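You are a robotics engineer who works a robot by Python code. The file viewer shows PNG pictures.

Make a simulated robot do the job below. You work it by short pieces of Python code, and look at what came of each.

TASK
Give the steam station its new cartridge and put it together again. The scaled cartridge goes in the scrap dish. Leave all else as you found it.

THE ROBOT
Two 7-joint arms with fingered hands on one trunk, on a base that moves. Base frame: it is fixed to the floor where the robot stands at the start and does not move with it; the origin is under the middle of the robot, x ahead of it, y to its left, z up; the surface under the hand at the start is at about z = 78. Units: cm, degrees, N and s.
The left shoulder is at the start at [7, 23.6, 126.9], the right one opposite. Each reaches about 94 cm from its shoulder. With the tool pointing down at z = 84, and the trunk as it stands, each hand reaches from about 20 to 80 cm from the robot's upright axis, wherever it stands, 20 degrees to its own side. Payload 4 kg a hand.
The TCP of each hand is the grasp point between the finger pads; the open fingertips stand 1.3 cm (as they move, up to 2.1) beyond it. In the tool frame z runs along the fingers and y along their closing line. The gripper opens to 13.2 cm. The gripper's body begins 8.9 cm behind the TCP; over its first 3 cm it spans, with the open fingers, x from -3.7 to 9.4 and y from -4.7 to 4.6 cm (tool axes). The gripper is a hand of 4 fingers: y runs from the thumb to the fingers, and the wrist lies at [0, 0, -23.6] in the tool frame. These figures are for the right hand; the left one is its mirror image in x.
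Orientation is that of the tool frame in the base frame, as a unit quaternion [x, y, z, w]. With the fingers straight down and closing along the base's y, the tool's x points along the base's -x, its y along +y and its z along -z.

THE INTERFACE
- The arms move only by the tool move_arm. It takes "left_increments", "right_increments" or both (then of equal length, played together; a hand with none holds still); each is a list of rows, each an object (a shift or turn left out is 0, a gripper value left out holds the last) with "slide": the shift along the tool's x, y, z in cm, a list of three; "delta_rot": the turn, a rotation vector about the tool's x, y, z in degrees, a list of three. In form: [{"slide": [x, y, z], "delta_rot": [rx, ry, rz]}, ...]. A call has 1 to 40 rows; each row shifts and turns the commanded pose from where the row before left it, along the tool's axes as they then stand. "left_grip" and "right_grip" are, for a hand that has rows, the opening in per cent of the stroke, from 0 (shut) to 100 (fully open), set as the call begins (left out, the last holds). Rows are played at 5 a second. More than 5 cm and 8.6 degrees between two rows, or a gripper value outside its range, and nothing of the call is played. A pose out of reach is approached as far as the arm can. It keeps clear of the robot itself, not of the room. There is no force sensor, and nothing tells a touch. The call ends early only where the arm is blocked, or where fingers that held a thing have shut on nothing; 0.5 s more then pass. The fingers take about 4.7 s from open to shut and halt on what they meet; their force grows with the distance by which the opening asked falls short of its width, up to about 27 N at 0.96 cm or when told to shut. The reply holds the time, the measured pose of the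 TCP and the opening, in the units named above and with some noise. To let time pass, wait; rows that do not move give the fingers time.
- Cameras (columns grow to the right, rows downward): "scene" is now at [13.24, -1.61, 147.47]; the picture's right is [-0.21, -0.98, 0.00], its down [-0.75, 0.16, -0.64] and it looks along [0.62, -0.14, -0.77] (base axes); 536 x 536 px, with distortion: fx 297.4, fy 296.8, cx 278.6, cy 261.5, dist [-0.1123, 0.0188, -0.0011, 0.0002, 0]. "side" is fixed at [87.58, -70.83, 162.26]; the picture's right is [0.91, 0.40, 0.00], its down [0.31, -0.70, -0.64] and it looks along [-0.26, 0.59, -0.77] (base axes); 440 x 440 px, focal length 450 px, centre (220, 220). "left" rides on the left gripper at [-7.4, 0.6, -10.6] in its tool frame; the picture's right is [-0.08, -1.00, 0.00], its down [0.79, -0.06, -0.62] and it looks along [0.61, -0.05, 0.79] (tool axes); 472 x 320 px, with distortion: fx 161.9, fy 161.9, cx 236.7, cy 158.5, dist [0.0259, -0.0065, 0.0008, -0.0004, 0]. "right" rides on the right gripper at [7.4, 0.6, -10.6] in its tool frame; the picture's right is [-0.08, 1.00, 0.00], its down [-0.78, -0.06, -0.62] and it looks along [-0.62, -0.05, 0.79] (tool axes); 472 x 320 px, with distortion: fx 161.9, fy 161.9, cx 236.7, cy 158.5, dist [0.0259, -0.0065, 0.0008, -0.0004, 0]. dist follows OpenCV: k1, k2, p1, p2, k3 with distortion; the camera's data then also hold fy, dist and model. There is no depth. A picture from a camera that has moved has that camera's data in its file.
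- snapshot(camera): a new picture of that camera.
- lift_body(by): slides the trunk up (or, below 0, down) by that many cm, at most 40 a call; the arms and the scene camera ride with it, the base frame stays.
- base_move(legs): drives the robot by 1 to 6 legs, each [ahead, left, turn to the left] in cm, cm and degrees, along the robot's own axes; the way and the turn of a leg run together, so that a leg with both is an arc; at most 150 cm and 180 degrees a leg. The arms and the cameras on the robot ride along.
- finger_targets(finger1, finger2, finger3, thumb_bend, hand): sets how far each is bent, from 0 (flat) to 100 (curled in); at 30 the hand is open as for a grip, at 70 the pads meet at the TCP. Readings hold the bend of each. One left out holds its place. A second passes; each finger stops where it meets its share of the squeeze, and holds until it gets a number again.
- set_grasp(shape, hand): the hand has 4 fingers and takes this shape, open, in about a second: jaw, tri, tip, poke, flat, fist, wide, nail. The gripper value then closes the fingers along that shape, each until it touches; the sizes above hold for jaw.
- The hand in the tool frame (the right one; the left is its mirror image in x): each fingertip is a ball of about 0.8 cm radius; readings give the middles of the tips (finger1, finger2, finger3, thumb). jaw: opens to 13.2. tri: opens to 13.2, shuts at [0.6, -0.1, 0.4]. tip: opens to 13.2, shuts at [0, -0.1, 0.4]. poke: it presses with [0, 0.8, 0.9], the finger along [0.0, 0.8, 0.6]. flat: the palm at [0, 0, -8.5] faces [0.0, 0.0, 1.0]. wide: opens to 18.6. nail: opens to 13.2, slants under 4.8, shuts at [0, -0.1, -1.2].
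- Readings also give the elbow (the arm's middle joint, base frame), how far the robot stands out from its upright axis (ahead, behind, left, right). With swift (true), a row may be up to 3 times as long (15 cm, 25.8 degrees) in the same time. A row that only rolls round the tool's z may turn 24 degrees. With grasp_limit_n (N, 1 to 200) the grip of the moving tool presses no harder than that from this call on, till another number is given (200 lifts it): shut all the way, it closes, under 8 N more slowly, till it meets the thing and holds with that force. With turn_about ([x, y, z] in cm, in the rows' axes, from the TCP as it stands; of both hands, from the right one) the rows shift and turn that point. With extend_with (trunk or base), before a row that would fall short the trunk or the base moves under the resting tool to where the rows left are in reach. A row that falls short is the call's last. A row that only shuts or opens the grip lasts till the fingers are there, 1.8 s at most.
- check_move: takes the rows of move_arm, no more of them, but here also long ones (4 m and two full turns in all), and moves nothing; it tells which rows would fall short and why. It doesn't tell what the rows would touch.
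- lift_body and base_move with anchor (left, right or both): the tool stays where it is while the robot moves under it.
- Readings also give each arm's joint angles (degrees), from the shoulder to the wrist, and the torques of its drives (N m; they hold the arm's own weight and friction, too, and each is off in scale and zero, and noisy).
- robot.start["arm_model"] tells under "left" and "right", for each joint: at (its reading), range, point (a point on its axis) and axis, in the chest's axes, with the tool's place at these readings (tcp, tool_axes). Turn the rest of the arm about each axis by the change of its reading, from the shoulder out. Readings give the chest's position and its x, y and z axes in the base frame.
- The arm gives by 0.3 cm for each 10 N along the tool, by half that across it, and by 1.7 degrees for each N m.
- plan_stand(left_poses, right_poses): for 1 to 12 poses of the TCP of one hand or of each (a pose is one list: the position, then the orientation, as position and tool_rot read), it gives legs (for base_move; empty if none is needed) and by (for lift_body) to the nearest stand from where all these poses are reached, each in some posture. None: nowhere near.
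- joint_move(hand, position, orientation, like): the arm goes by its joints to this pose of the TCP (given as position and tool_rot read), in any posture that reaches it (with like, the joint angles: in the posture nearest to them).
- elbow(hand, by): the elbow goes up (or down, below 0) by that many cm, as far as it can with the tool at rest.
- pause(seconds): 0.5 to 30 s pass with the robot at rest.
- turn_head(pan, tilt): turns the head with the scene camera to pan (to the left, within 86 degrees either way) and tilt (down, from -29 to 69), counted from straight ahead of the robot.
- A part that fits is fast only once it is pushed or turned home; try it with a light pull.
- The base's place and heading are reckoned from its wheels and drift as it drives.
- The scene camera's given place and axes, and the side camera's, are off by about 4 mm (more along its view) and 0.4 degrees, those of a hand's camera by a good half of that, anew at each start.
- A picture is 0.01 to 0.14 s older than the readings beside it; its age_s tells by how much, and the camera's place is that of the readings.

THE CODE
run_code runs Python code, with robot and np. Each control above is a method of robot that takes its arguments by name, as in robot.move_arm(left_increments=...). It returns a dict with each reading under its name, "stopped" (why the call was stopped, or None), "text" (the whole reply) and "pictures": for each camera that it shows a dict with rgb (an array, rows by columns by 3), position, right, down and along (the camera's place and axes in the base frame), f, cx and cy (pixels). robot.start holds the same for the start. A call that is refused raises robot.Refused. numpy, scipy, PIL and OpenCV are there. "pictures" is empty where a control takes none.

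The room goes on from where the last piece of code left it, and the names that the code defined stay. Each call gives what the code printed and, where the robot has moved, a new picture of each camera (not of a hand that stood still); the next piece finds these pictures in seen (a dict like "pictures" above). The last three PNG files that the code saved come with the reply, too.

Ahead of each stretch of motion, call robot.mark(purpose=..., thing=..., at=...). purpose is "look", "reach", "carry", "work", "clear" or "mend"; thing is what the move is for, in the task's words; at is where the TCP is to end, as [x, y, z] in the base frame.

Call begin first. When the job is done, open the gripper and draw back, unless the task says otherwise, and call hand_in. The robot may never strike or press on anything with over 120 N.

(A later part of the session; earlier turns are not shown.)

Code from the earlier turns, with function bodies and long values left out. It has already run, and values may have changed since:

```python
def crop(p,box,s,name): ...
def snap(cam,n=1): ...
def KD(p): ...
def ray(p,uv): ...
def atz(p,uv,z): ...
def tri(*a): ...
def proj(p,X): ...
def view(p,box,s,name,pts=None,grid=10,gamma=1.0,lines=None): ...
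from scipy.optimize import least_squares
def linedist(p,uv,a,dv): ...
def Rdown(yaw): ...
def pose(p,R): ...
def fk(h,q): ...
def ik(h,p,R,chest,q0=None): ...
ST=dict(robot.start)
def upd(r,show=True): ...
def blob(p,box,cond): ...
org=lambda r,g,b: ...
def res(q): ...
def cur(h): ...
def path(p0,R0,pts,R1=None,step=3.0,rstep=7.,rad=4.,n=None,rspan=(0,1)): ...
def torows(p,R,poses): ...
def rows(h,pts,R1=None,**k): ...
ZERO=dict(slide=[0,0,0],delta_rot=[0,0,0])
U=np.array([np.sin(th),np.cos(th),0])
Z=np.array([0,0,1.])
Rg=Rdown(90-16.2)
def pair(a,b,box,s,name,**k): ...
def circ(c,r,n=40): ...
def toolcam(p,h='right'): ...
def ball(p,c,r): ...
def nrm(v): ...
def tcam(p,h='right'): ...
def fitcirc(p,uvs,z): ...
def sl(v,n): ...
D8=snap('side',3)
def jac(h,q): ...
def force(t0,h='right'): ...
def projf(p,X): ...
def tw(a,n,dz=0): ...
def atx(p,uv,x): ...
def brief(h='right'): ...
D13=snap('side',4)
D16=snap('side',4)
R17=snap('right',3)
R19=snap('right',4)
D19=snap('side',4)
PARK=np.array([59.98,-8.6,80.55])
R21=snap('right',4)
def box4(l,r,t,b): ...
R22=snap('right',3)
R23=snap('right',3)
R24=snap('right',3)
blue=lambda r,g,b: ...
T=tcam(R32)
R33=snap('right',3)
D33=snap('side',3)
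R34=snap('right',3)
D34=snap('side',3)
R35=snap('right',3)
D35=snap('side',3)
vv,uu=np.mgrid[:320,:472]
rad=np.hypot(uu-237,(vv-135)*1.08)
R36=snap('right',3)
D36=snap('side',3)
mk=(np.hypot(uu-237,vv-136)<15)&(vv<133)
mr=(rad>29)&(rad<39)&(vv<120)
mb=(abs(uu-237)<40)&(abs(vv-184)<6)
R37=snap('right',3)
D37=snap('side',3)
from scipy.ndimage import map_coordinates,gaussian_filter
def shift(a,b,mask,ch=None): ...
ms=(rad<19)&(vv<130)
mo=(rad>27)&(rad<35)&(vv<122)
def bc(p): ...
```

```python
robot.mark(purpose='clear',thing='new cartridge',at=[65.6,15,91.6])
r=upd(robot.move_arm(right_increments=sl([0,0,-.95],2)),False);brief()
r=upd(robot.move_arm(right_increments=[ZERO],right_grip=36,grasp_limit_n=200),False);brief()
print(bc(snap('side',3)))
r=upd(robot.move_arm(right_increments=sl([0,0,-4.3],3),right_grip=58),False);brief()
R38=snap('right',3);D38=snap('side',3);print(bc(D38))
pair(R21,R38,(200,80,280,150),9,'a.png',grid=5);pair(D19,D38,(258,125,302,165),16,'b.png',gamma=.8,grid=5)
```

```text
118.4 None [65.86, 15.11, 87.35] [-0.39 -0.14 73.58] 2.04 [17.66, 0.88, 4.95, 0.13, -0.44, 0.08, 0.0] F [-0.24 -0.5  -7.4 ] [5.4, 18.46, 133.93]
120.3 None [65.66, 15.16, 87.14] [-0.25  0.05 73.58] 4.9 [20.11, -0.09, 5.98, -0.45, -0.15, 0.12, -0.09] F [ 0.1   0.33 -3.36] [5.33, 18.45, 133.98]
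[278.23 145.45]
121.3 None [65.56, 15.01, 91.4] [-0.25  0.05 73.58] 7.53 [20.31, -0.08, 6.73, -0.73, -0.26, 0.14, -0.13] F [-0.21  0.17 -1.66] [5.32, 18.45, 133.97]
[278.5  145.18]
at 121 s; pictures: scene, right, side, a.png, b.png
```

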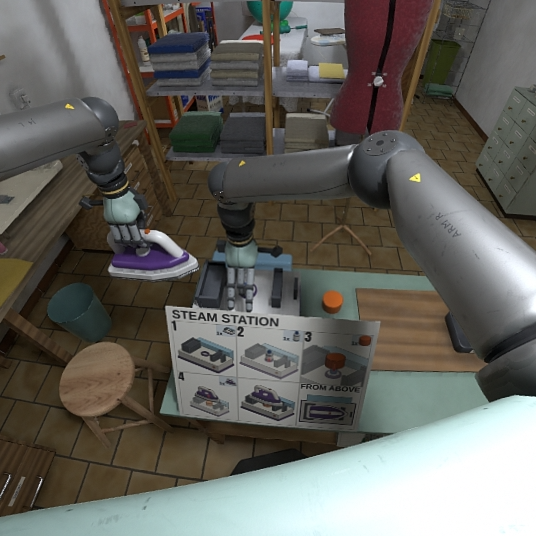

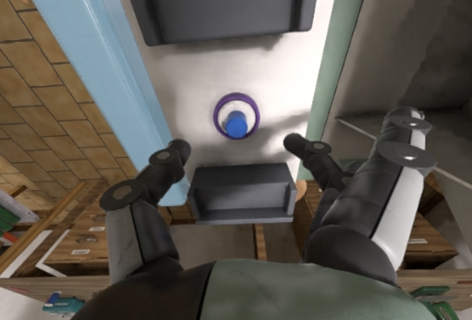

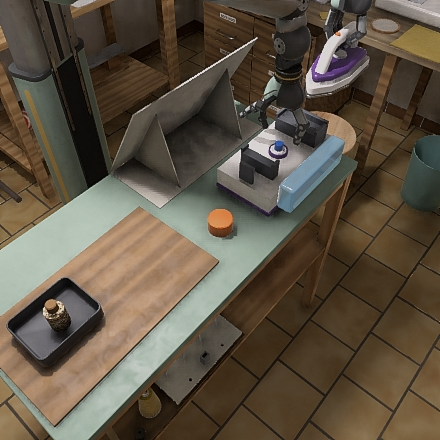

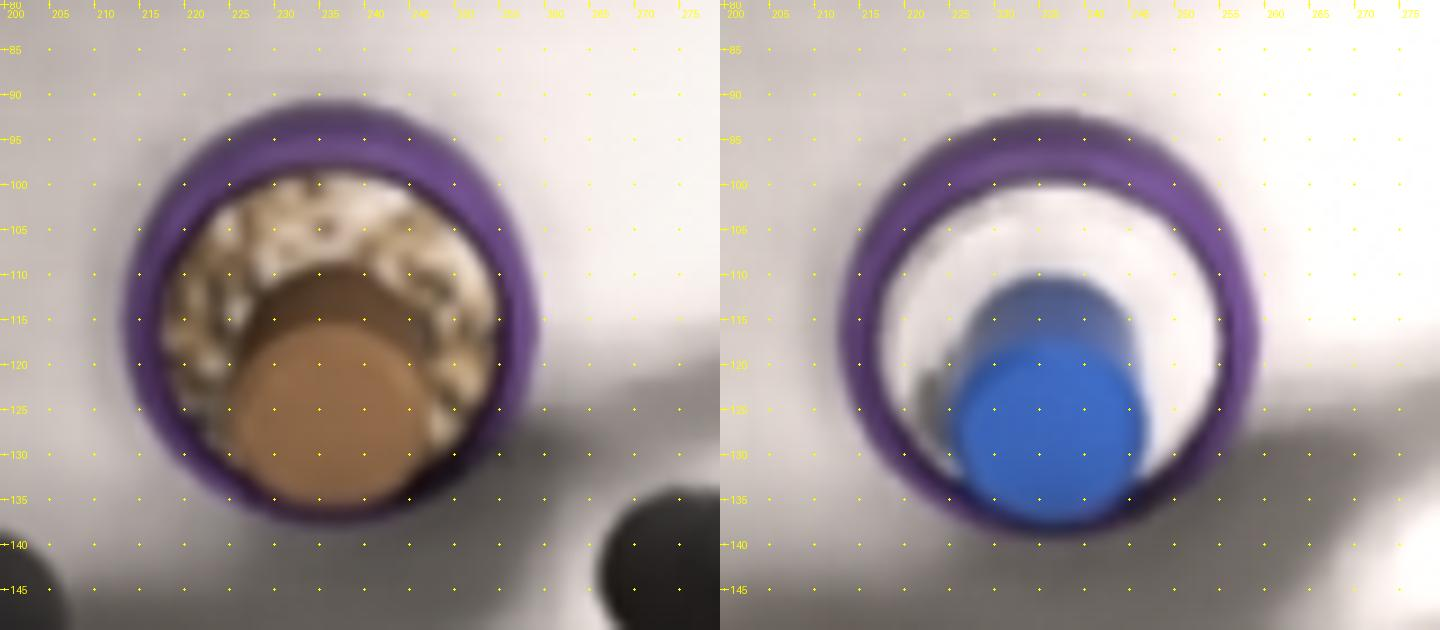

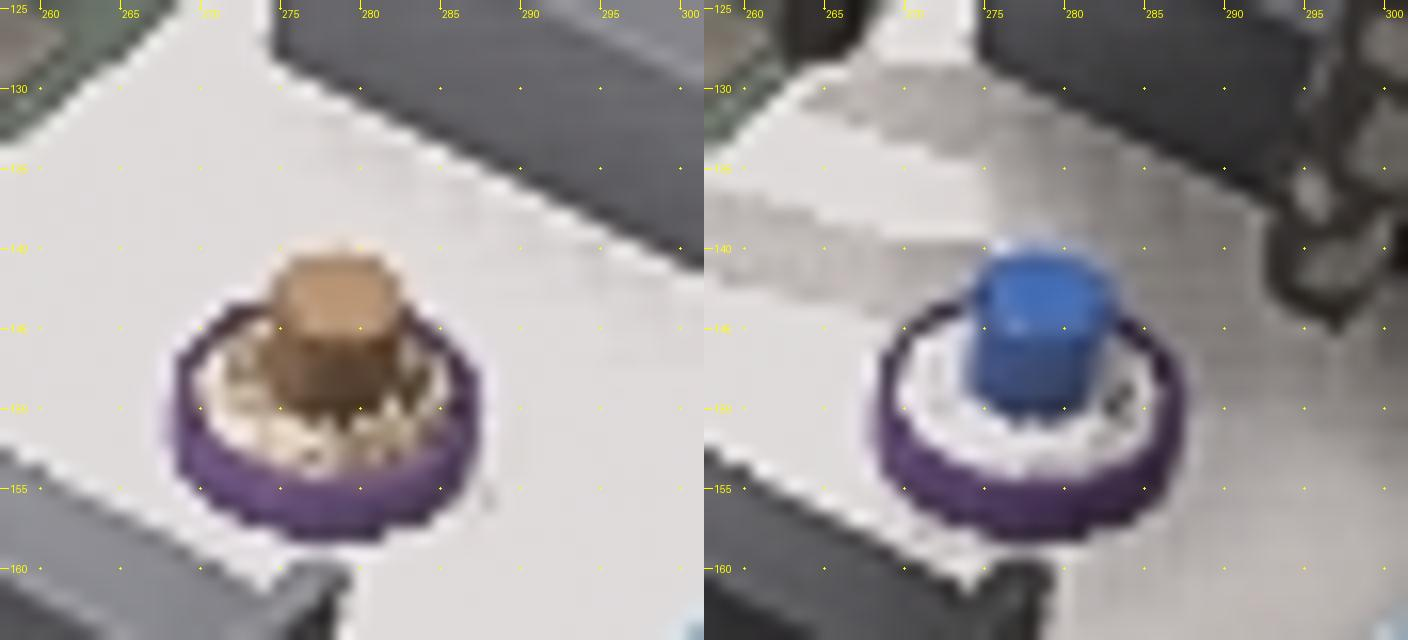

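```python
robot.mark(purpose='reach',thing='orange cap of the steam station',at=[60,-8.6,80.5])
r=upd(robot.set_grasp(shape='jaw',hand='right'),False)
p=cur('right')[0];P0=PARK*[1,1,0]
r=upd(robot.move_arm(right_increments=rows('right',[p-3*U+2.6*Z,P0+94*Z,P0+84.5*Z],Rg,step=2.5,rad=4),right_grip=58),False);brief()
R39=snap('right',3);S39=snap('scene',3);D39=snap('side',3)
view(R39,(185,75,290,175),9,'a.png',grid=5)
```

```text
126.3 None [60.12, -8.48, 84.68] [-0.02  0.16 73.58] 7.64 [18.61, 0.23, 7.0, 0.41, -0.25, 0.14, -0.01] F [-0.42  0.66 -3.58] [5.23, 18.22, 133.94]
at 126 s; pictures: scene, right, side, a.png
```

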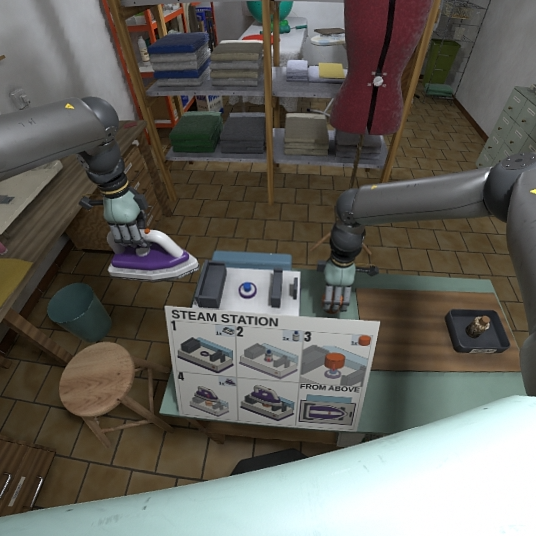

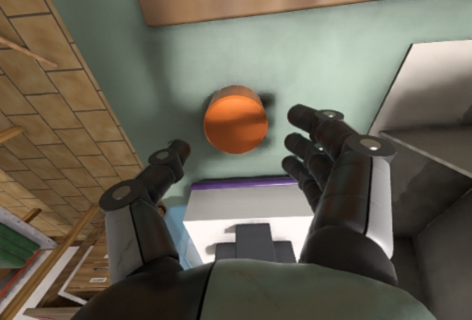

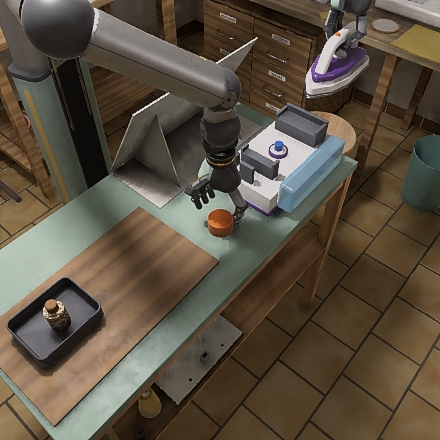

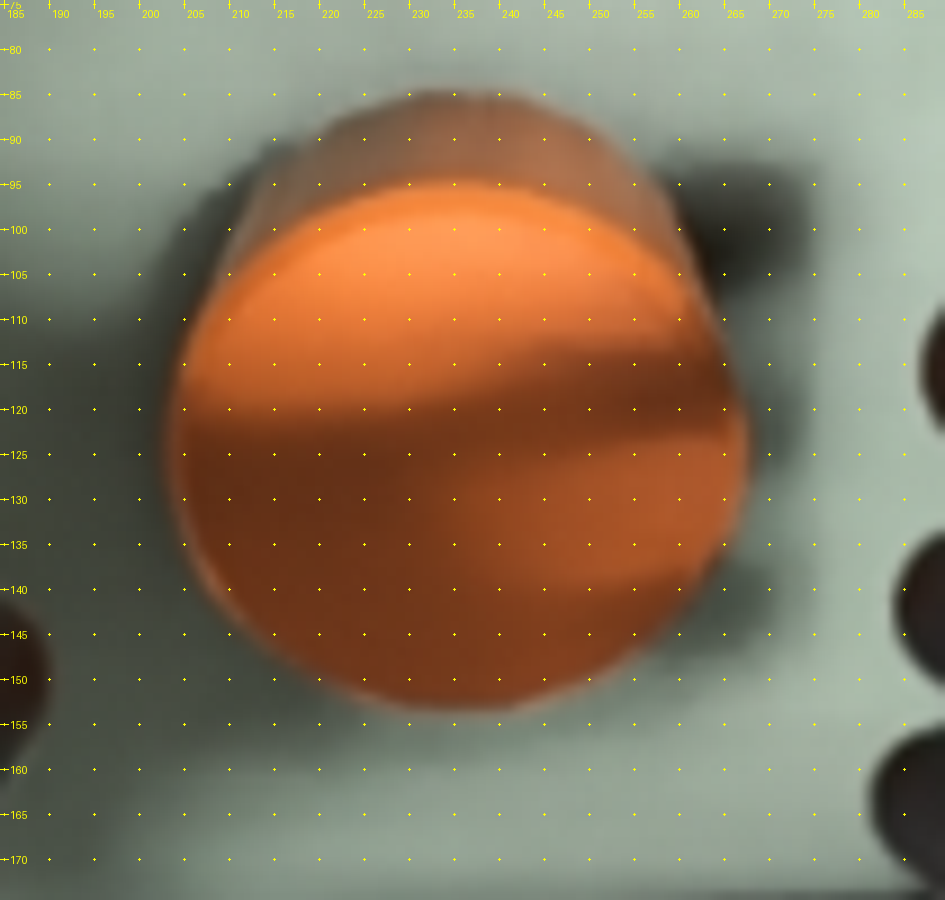

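```python
for z in(2.6,2.85,3.1): print(z,fitcirc(T,box4(202.8,267.8,94.3,153.7),z))
f=fitcirc(T,box4(202.8,267.8,94.3,153.7),2.9)[0]
d=np.clip([f[0]-.27,f[1]-.08],-.25,.25);print(d)
r=upd(robot.move_arm(right_increments=sl([d[0],d[1],3.1],2)+sl([0,0,1.05],1)),False);brief()
r=upd(robot.move_arm(right_increments=[ZERO],right_grip=0),False);brief();print(ST['right_fingertips'])
R40=snap('right',3)
pair(R19,R40,(185,90,290,190),7,'a.png',grid=5)
```

```text
2.6 (array([ 0.56, -0.07,  2.91]), 0.007)
2.85 (array([ 0.43, -0.09,  2.97]), 0.007)
3.1 (array([ 0.3 , -0.1 ,  3.02]), 0.007)
[ 0.13 -0.17]
127.4 None [60.19, -8.61, 80.33] [-0.02  0.16 73.58] 7.64 [18.79, 2.19, 6.95, 0.66, -0.14, 0.03, 0.04] F [ 0.09  0.47 -4.11] [5.23, 18.22, 133.94]
129.7 None [60.16, -8.6, 80.38] [-0.02  0.16 73.58] 4.69 [17.96, 0.98, 6.97, 0.58, -0.16, 0.09, 0.01] F [-0.1   0.74 -5.03] [5.24, 18.22, 133.94]
[[2.24, 2.79, 0.45], [-0.04, 3.41, 0.49], [-2.25, 2.41, 0.54], [-0.03, -3.61, 0.25]]
at 130 s; pictures: scene, right, side, a.png
```

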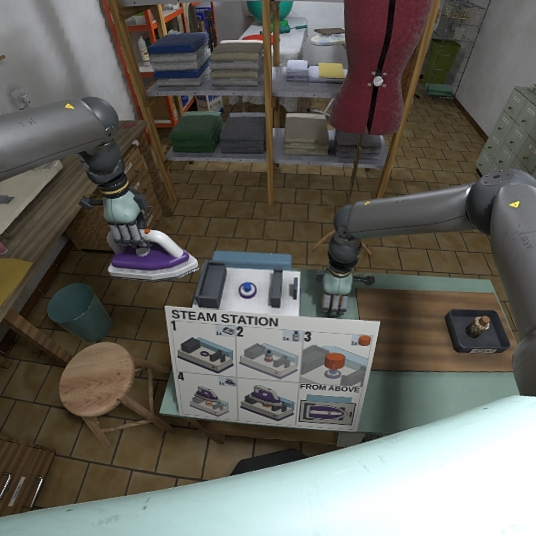

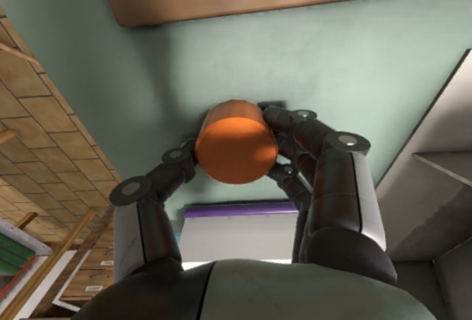

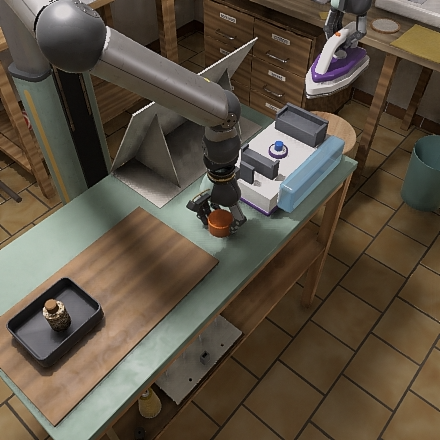

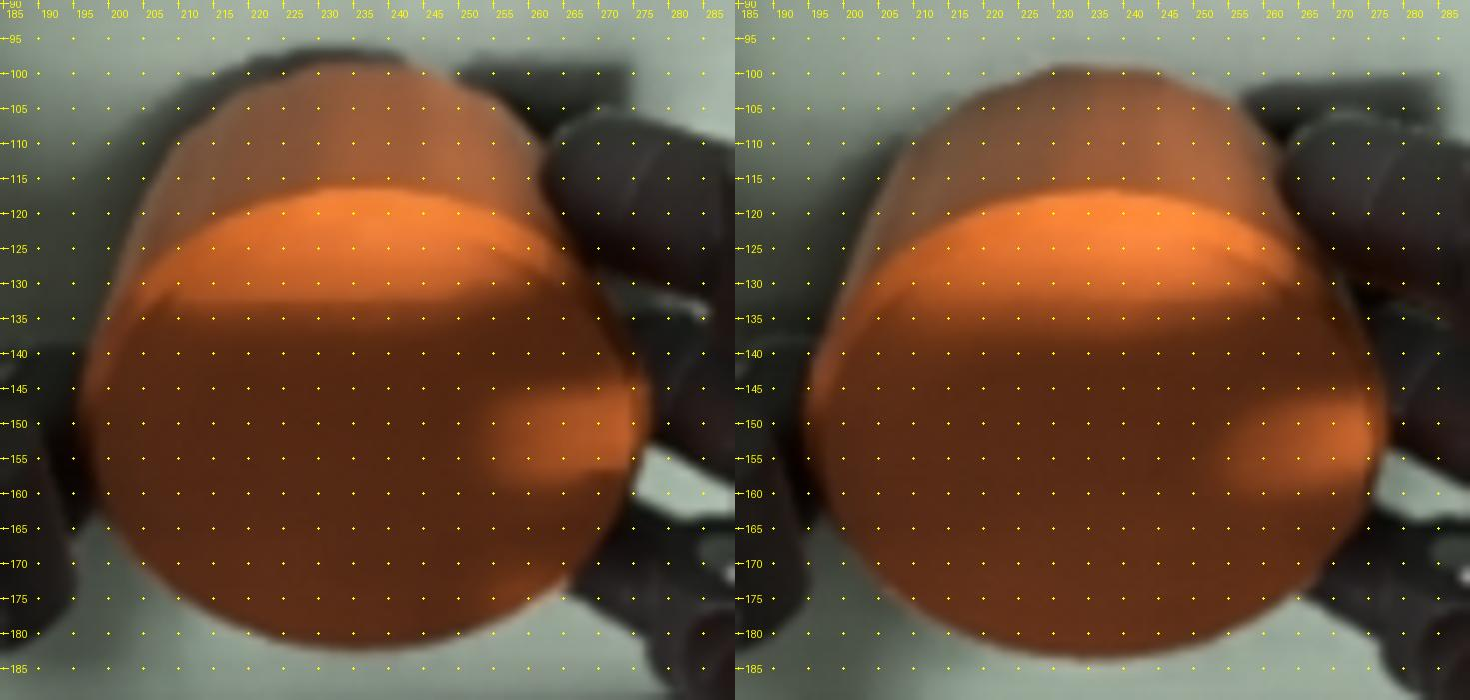

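```python
robot.mark(purpose='carry',thing='orange cap of the steam station',at=[65.5,14.95,88])
p=cur('right')[0];t=np.array([65.5,14.93,0])
rr=rows('right',[[p[0],p[1],95.2],t+95.2*Z,t+91*Z],Rdown(185),rad=3.5,step=2.4,rspan=(.15,.9))
r=upd(robot.move_arm(right_increments=rr),False);brief();print(ST['right_joint angles'])
R41=snap('right',3);D41=snap('side',3);S41=snap('scene',3)
view(R41,(185,80,290,190),9,'a.png',grid=5,gamma=.7);view(S41,(225,262,270,305),16,'b.png',grid=5,gamma=.8)
```

```text
135.5 None [65.39, 14.74, 91.18] [  -0.33    0.36 -174.84] 4.69 [20.92, 1.17, 6.03, -1.55, -0.24, 0.13, -0.13] F [ 0.32 -0.25 -1.27] [5.23, 18.34, 133.98]
[96.3, 1.9, -127.6, 67.7, -56.2, 18.9, -115.4]
at 135 s; pictures: scene, right, side, a.png, b.png
```

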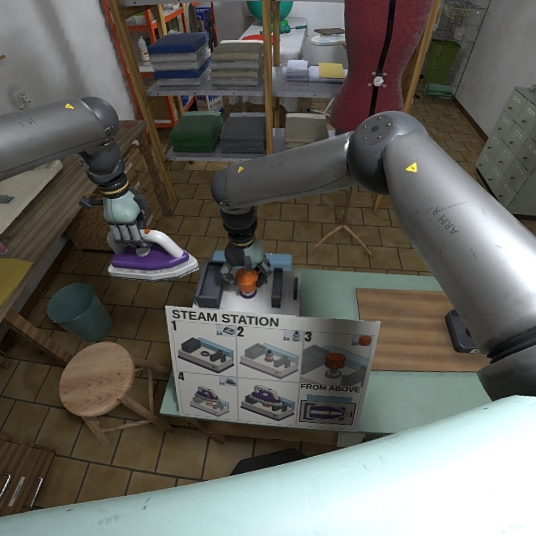

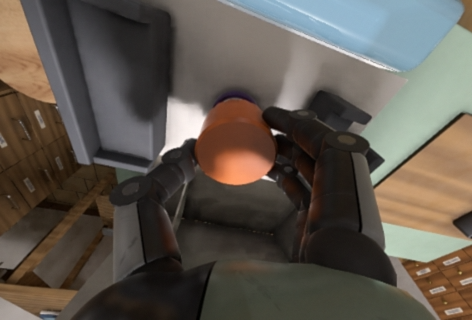

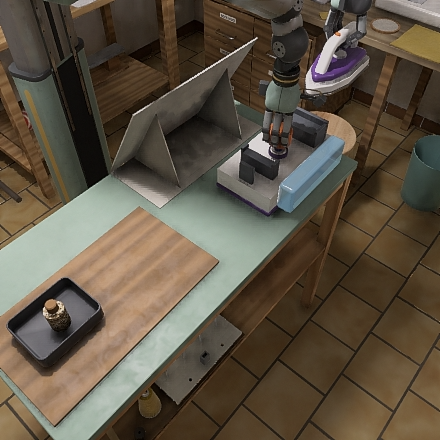

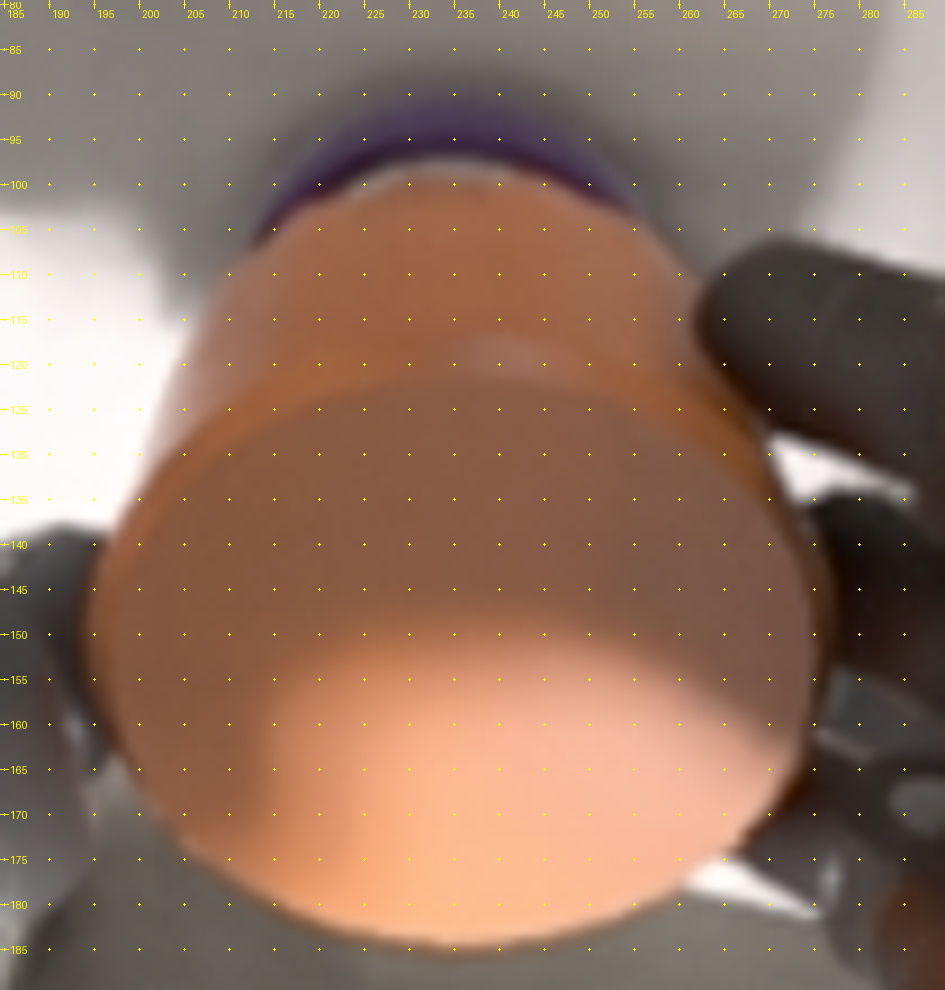

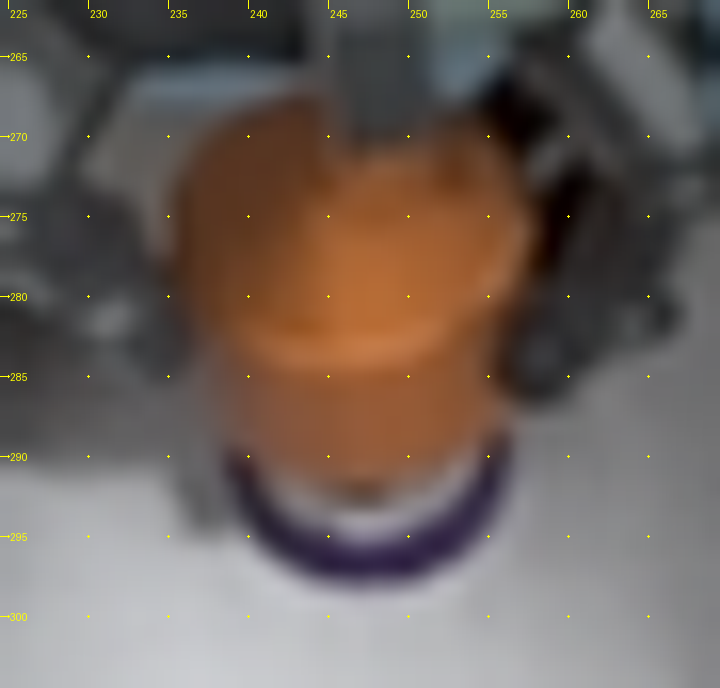

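```python
def fitr(uvs,z,r):
    X=np.array([atz(T,uv,z) for uv in uvs])[:,:2];return least_squares(lambda q:np.linalg.norm(X-q,axis=1)-r,[0,0]).x
print('ring foot',fitr([(234.5,89.5),(220,95),(249,95),(212.5,106),(255.3,103.5)],6.0,2.48),'shoulder',fitr([(234,97.3),(225,99.3),(243,99.3)],5.15,1.98))
print('cap rim',fitr([(235,98.7),(220,102.3),(250,102),(210,110),(260,109.5)],2.05,2.85),'cap top',fitcirc(T,box4(194,277.3,116.7,184.5),-1.35))
TQ0=list(ST['right_joint torques'])
robot.mark(purpose='work',thing='orange cap of the steam station',at=[65.55,14.95,87.3])
for rr in[sl([.1,-.2,.8],1)+tw(12,3,1.6),sl([0,0,.7],2),sl([0,0,.4],1),sl([0,0,.3],1)]:
    r=upd(robot.move_arm(right_increments=rr,turn_about=[.12,-.05,0]),False);brief()
    if force(TQ0)[0][2]<-5: break
```

```text
ring foot [ 0.39 -0.2 ] shoulder [ 0.47 -0.22]
cap rim [ 0.44 -0.07] cap top (array([ 0.35, -0.03,  2.97]), 0.012)
136.7 None [65.53, 14.92, 88.75] [   0.13    0.1  -162.75] 4.69 [20.21, 0.53, 5.79, -1.32, -0.17, 0.12, -0.14] F [ 0.09  0.26 -1.56] [5.23, 18.36, 133.96]
137.3 None [65.59, 14.93, 88.11] [   0.13    0.1  -162.75] 4.69 [20.7, 0.77, 6.06, -1.03, -0.11, -0.01, 0.0] F [ 0.48  0.34 -1.19] [5.24, 18.36, 133.96]
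137.9 None [65.54, 14.94, 87.77] [   0.15    0.21 -162.86] 4.69 [18.79, -0.41, 5.78, -0.93, 0.21, 0.15, -0.11] F [ 0.46  1.51 -4.54] [5.17, 18.4, 133.92]
138.3 None [65.55, 14.94, 87.75] [   0.15    0.21 -162.86] 4.69 [17.17, -0.76, 4.53, -0.63, 0.37, 0.0, -0.12] F [ 1.34  1.67 -9.18] [5.15, 18.4, 133.93]
at 138 s; pictures: scene, right, side
```

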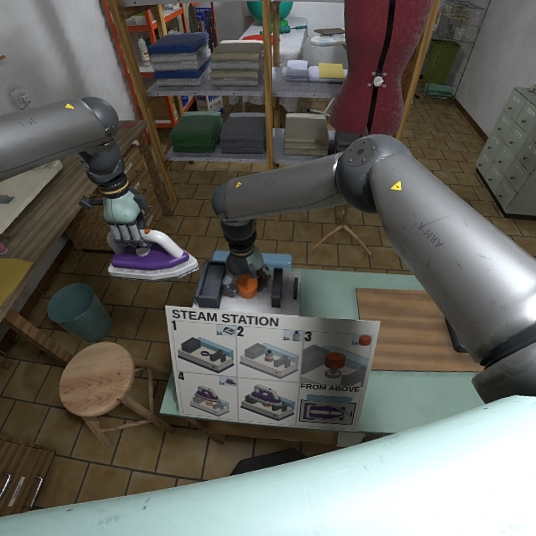

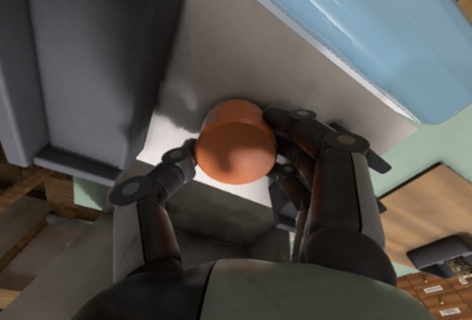

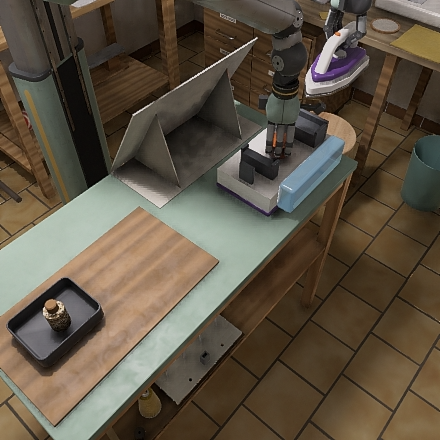

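```python
IN=0
def screw(chunks,about):
    global IN
    for a,n in chunks:
        r=upd(robot.move_arm(right_increments=tw(-a,n,.3*a/360),turn_about=about),False);IN+=a;print(IN,ST['right_joint angles'][6],end=' ');brief()
        if abs(ST['right_joint torques'][6]+.06)>.3 or r['stopped']: return False
    return True
print(screw([(60,8),(112,14),(112,14)],[.12,-.05,0]))
R42=snap('right',3);D42=snap('side',3)
pair(D16,D42,(260,125,298,165),18,'a.png',grid=5);pair(R17,R42,(170,80,320,220),5,'b.png')
```

```text
60 -79.7 140.3 None [65.61, 15.14, 87.53] [  0.11   0.04 137.18] 4.69 [16.42, -0.58, 5.64, 0.28, 0.46, -0.01, 0.02] F [ 1.14  2.22 -8.68] [5.14, 18.33, 134.01]
172 19.2 143.4 None [65.79, 15.15, 87.53] [ 0.31 -0.19 25.43] 4.66 [15.17, -1.53, 4.84, 1.84, -0.46, 0.34, 0.05] F [-2.06  1.51 -6.85] [5.21, 18.37, 133.92]
284 131.8 146.5 None [65.73, 14.73, 87.4] [  0.49   0.15 -86.51] 4.7 [15.7, -2.86, 5.46, 2.23, 0.24, 0.38, 0.04] F [-0.68  3.31 -6.96] [5.2, 18.3, 134.08]
True
at 146 s; pictures: scene, right, side, a.png, b.png
```

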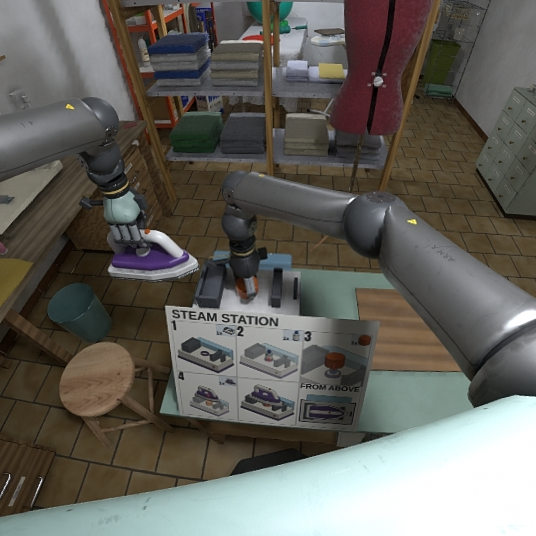

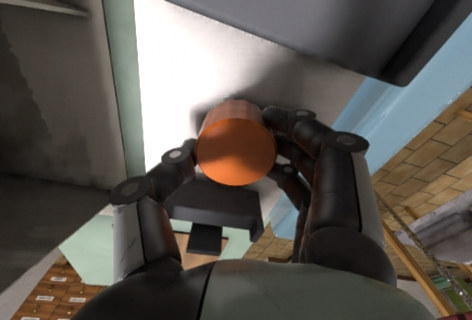

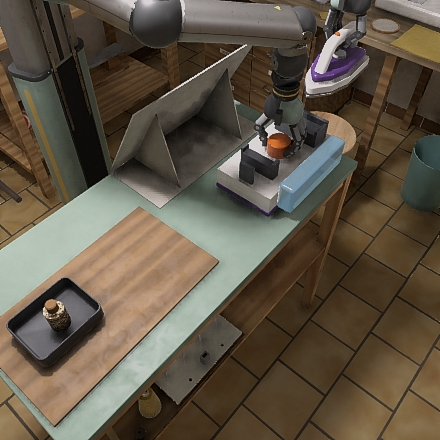

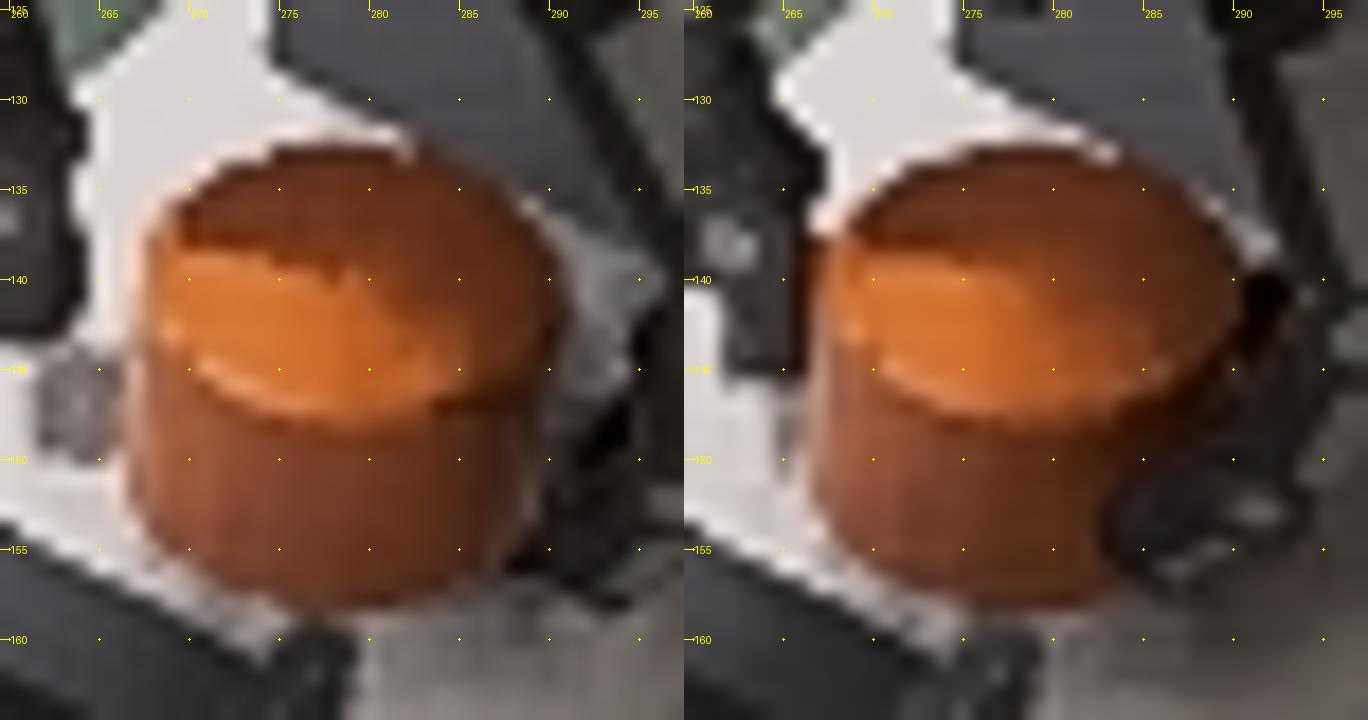

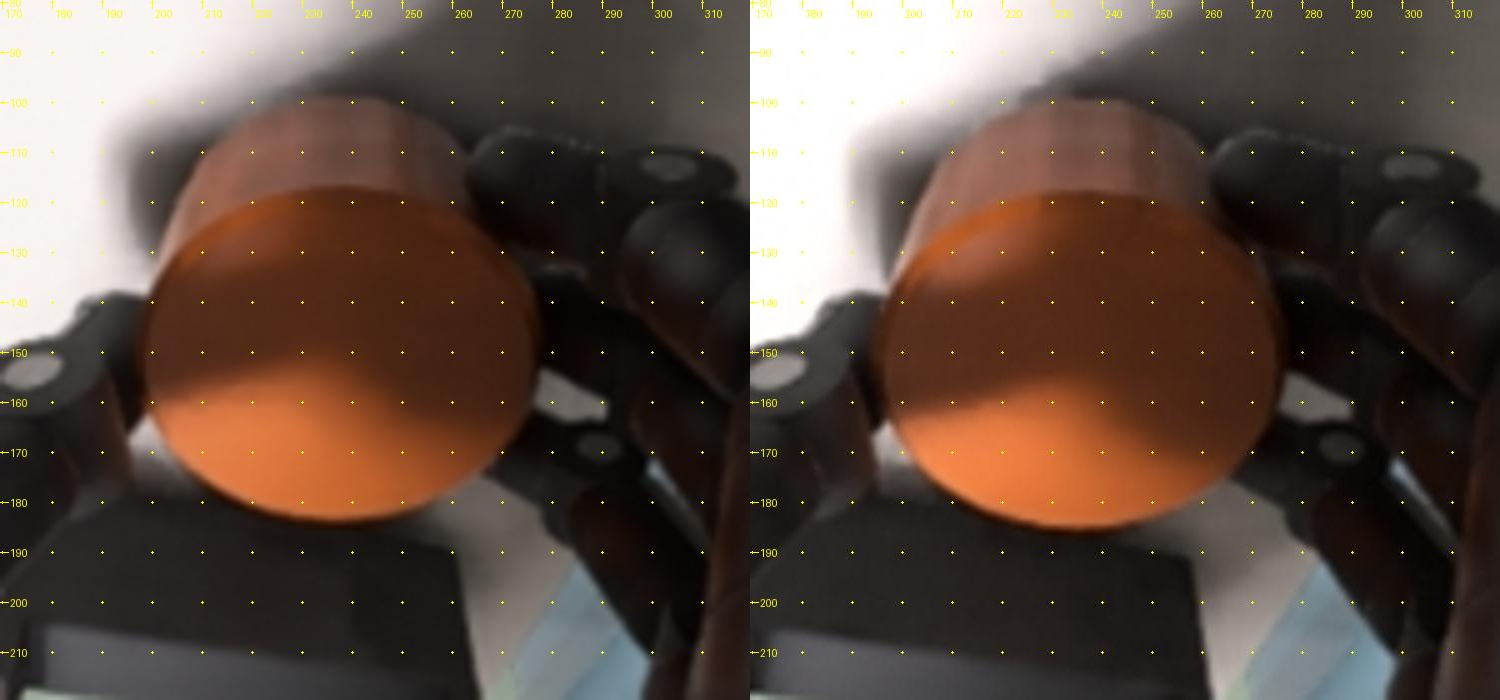

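```python
def regrip(a,up,down,dx=0):
    r=upd(robot.move_arm(right_increments=[ZERO],right_grip=54),False)
    n=int(np.ceil((a-27)/23.9))
    rr=[dict(slide=[dx,0,-up*.6],delta_rot=[0,0,-5]),dict(slide=[0,0,-up*.4],delta_rot=[0,0,-8])]+tw(a-27,n)+tw(14,2,down)
    r=upd(robot.move_arm(right_increments=rr),False);brief();assert r['stopped'] is None
    r=upd(robot.move_arm(right_increments=[ZERO],right_grip=0),False);brief();print(ST['right_fingertips'])
    t=np.array(ST['right_fingertips'])[:,:2]+[[0,0],[0,0],[0,0],[0,.1]]
    c=least_squares(lambda q:np.linalg.norm(t-q[:2],axis=1)-q[2],[0,0,3.5]).x;print('centre',c)
    return [float(c[0]),float(c[1]),0]
ab=regrip(290,2.1,1.65)
TQ0=list(ST['right_joint torques'])
print(screw([(290,25)],ab) if False else screw([(290,35)],ab))
D43=snap('side',3);R43=snap('right',3)
pair(D13,D43,(260,125,298,165),18,'a.png',grid=5)
```

```text
151.6 None [65.54, 14.76, 87.43] [  -0.11    0.02 -156.57] 7.14 [20.23, 0.6, 5.92, -1.51, -0.12, 0.12, -0.05] F [ 0.21  0.39 -1.39] [5.26, 18.4, 134.02]
153.7 None [65.5, 14.79, 87.44] [   0.02    0.11 -156.68] 4.71 [21.15, -0.15, 5.81, -1.43, -0.08, 0.16, 0.0] F [ 0.07  0.55 -0.43] [5.24, 18.4, 134.05]
[[2.3, 2.61, 0.5], [0.02, 3.51, 0.48], [-2.3, 2.41, 0.51], [-0.01, -3.65, 0.36]]
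centre [ 0.11 -0.05  3.49]
574 130.9 161.1 None [65.73, 14.81, 87.15] [  0.     0.   -86.84] 4.68 [21.2, -1.67, 6.86, 1.8, 0.75, -0.22, 0.01] F [2.12 1.87 0.5 ] [5.37, 18.43, 133.91]
True
at 161 s; pictures: scene, side, a.png
```

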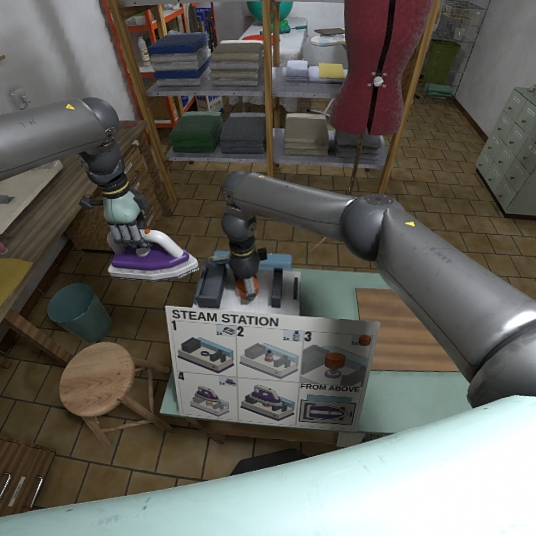

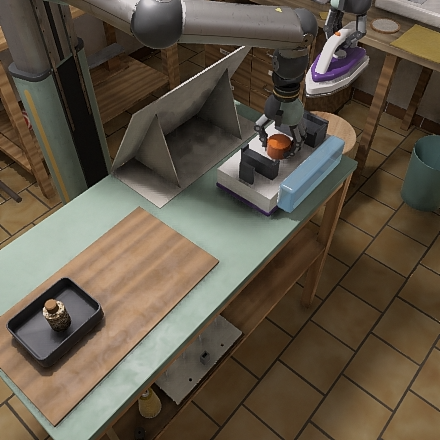

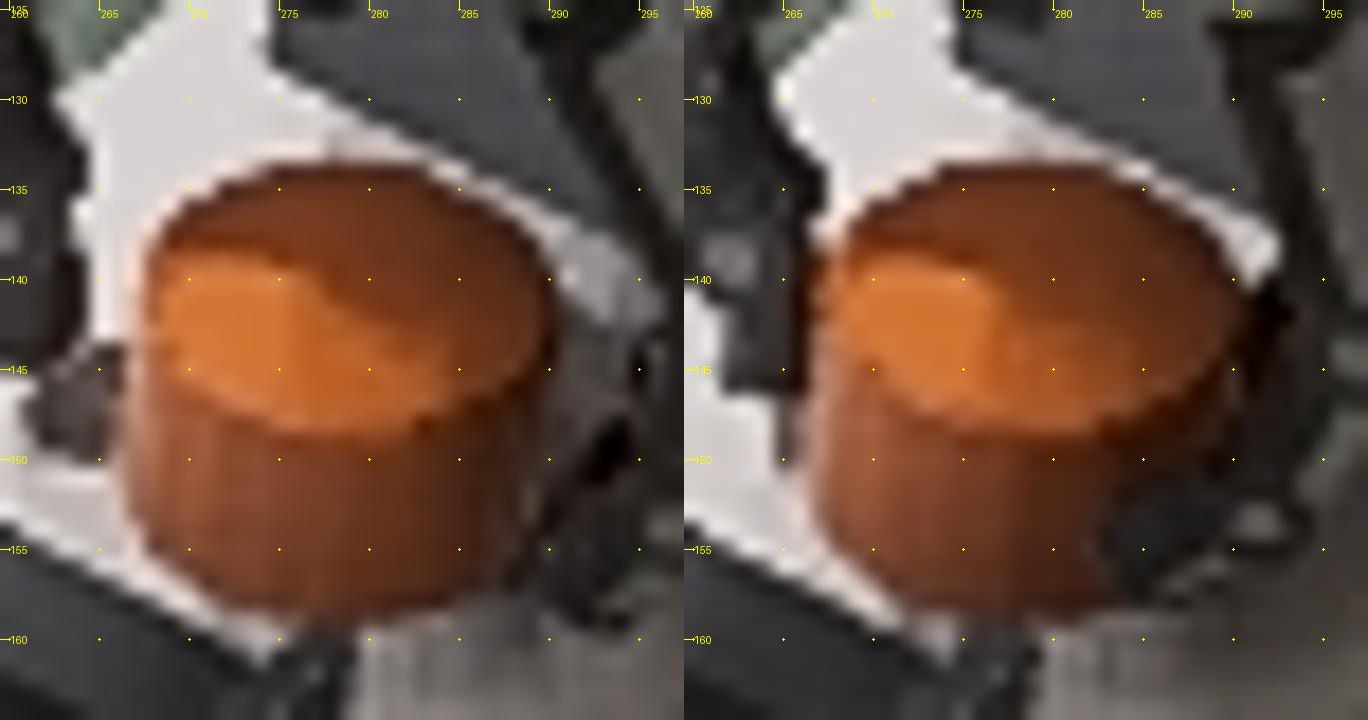

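```python
ab=regrip(290,2.0,1.9,dx=.05)
TQ0=list(ST['right_joint torques']);R44=snap('right',3)
print(screw([(92,11)]+[(12,2)]*9,ab))
D45=snap('side',3);R45=snap('right',3)
pair(D8,D45,(210,100,350,220),5,'a.png');pair(R44,R45,(170,80,320,220),5,'b.png',grid=0)
```

```text
166.3 None [65.72, 14.97, 87.24] [  -0.11    0.02 -156.57] 7.18 [20.78, 1.44, 6.04, -0.85, -0.24, -0.01, -0.02] F [ 0.19 -0.62 -0.46] [5.36, 18.35, 134.02]
168.4 None [65.74, 14.97, 87.22] [  -0.11    0.02 -156.82] 4.77 [20.63, 0.0, 5.84, -1.33, -0.33, 0.14, 0.01] F [-0.36 -0.64 -0.06] [5.37, 18.35, 134.02]
[[2.25, 2.53, 0.51], [0.01, 3.51, 0.54], [-2.26, 2.7, 0.53], [0.05, -3.48, 0.26]]
centre [-0.1   0.05  3.43]
666 -58.4 171.0 None [65.68, 14.92, 87.11] [ -0.06   0.09 111.35] 4.75 [21.39, 2.11, 6.16, -0.59, -0.07, -0.67, 0.01] F [ 2.68 -0.95 -0.14] [5.31, 18.31, 133.95]
678 -47.5 171.7 None [65.66, 14.91, 87.1] [-0.09 -0.07 99.01] 4.75 [20.72, 2.38, 5.88, -0.22, -0.29, -0.69, -0.03] F [ 2.19 -1.51 -0.67] [5.32, 18.34, 133.95]
690 -36.9 172.5 None [65.64, 14.91, 87.1] [ 0.   -0.16 87.08] 4.75 [22.24, 2.04, 5.98, -0.21, -0.38, -0.6, 0.02] F [ 1.73 -1.67  1.86] [5.35, 18.29, 133.95]
702 -26.4 173.2 None [65.61, 14.68, 87.15] [ 0.23  0.11 75.14] 4.75 [21.94, 2.28, 6.31, 0.4, -0.31, -0.58, 0.23] F [ 1.66 -1.38  1.96] [5.35, 18.34, 133.95]
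714 -15.8 174.2 None [65.59, 14.69, 87.14] [-0.06 -0.1  63.76] 4.72 [21.81, 1.77, 6.26, 0.64, -0.12, -0.41, 0.34] F [ 1.58 -0.56  1.54] [5.36, 18.32, 133.95]
False
at 174 s; pictures: scene, right, side, a.png, b.png
```

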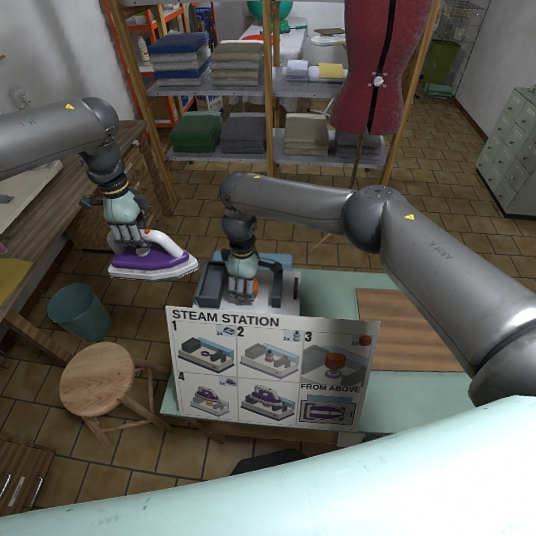

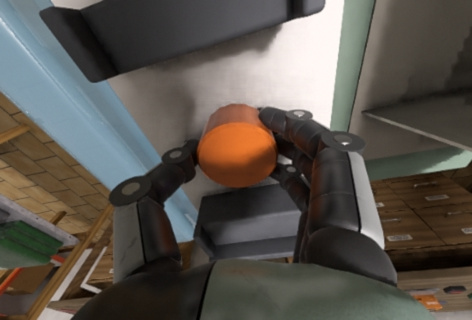

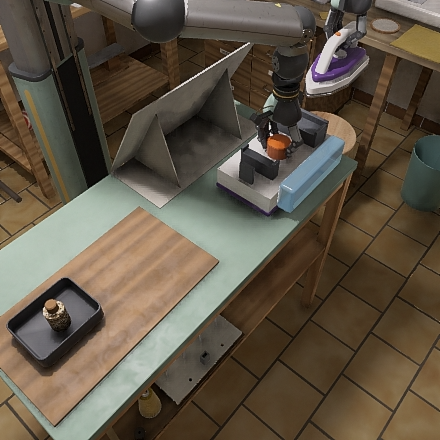

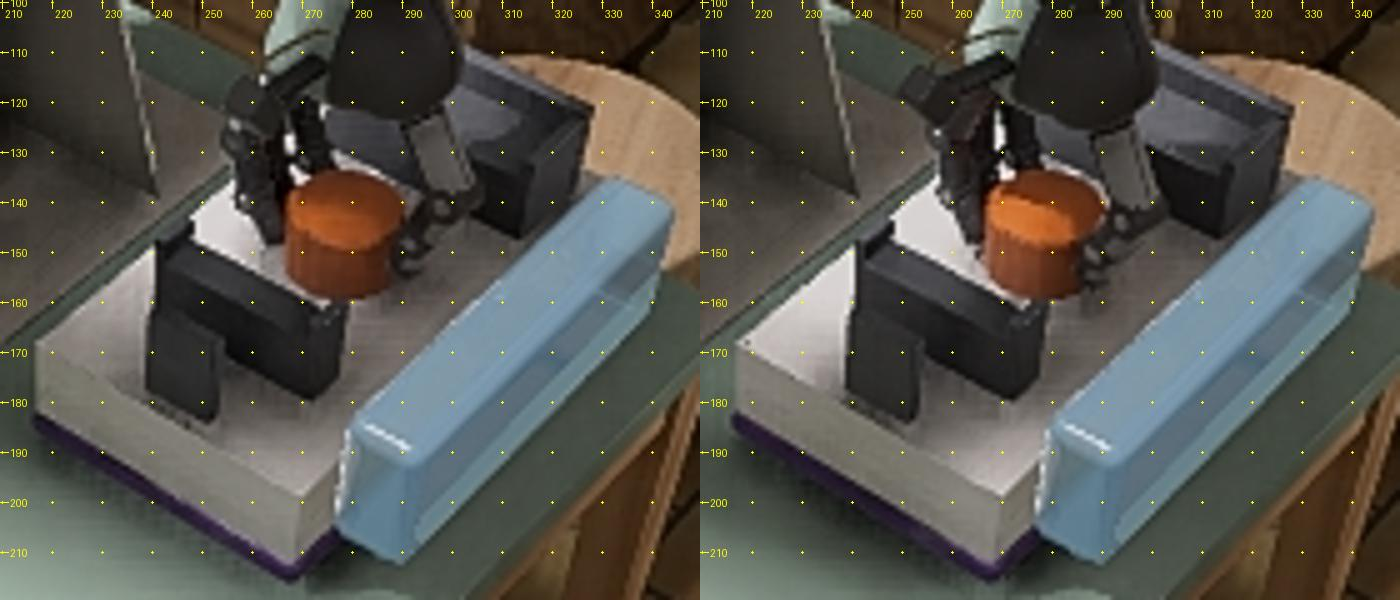

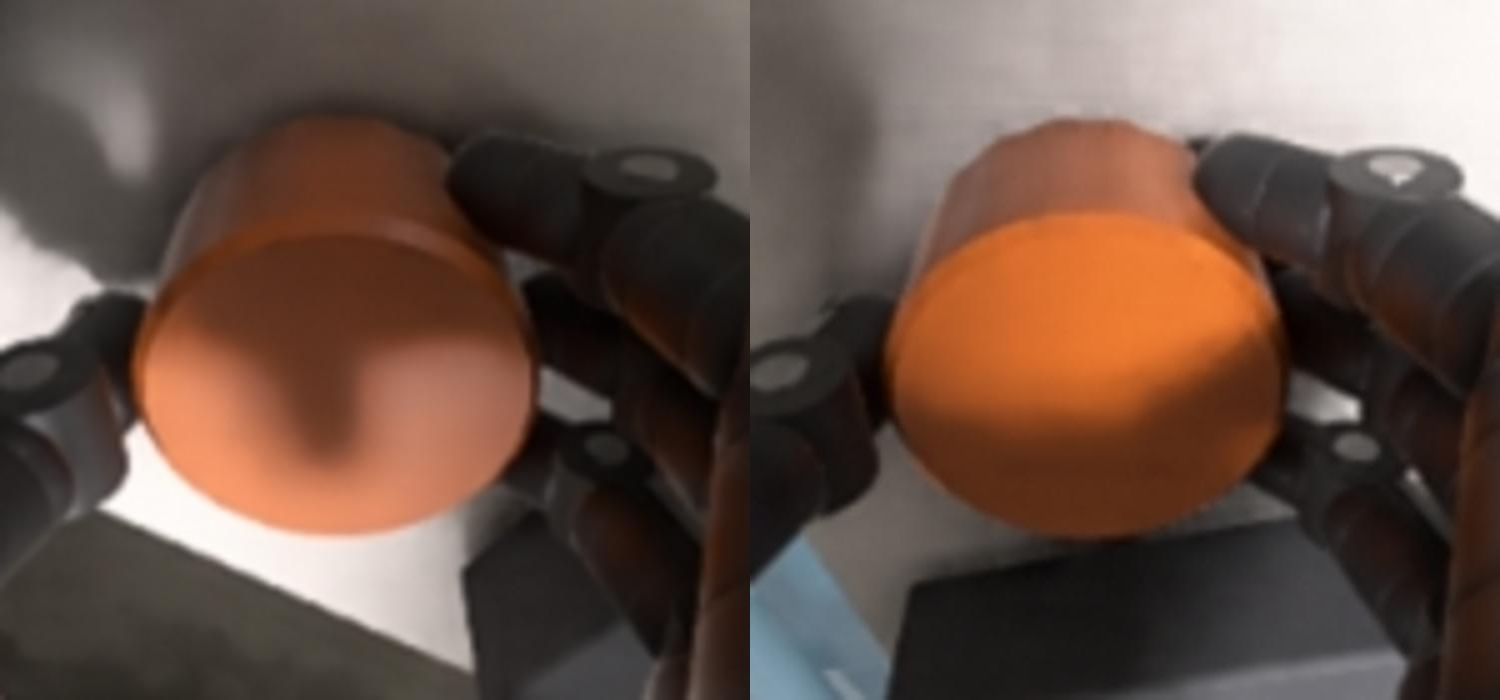

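```python
for i in range(5):
    r=upd(robot.move_arm(right_increments=tw(-6,2),turn_about=ab),False);IN+=6;print(IN,end=' ');brief()
    if ST['right_joint torques'][6]>.55 or r['stopped']: break
D46=snap('side',3);R46=snap('right',3)
pair(D8,D46,(210,100,350,220),5,'a.png');pair(R45,R46,(190,90,290,200),7,'b.png',grid=0)
```

```text
720 174.9 None [65.59, 14.69, 87.14] [ 0.15 -0.21 57.8 ] 4.72 [21.45, 1.34, 6.52, 0.68, -0.07, -0.44, 0.39] F [ 1.69 -0.4   1.42] [5.35, 18.33, 133.95]
726 175.7 None [65.61, 14.84, 87.24] [ 0.31 -0.15 52.1 ] 4.73 [22.01, 1.58, 6.71, 0.17, -0.07, -0.42, 0.86] F [ 1.79 -0.55  2.33] [5.36, 18.32, 133.95]
at 176 s; pictures: scene, right, side, a.png, b.png
```

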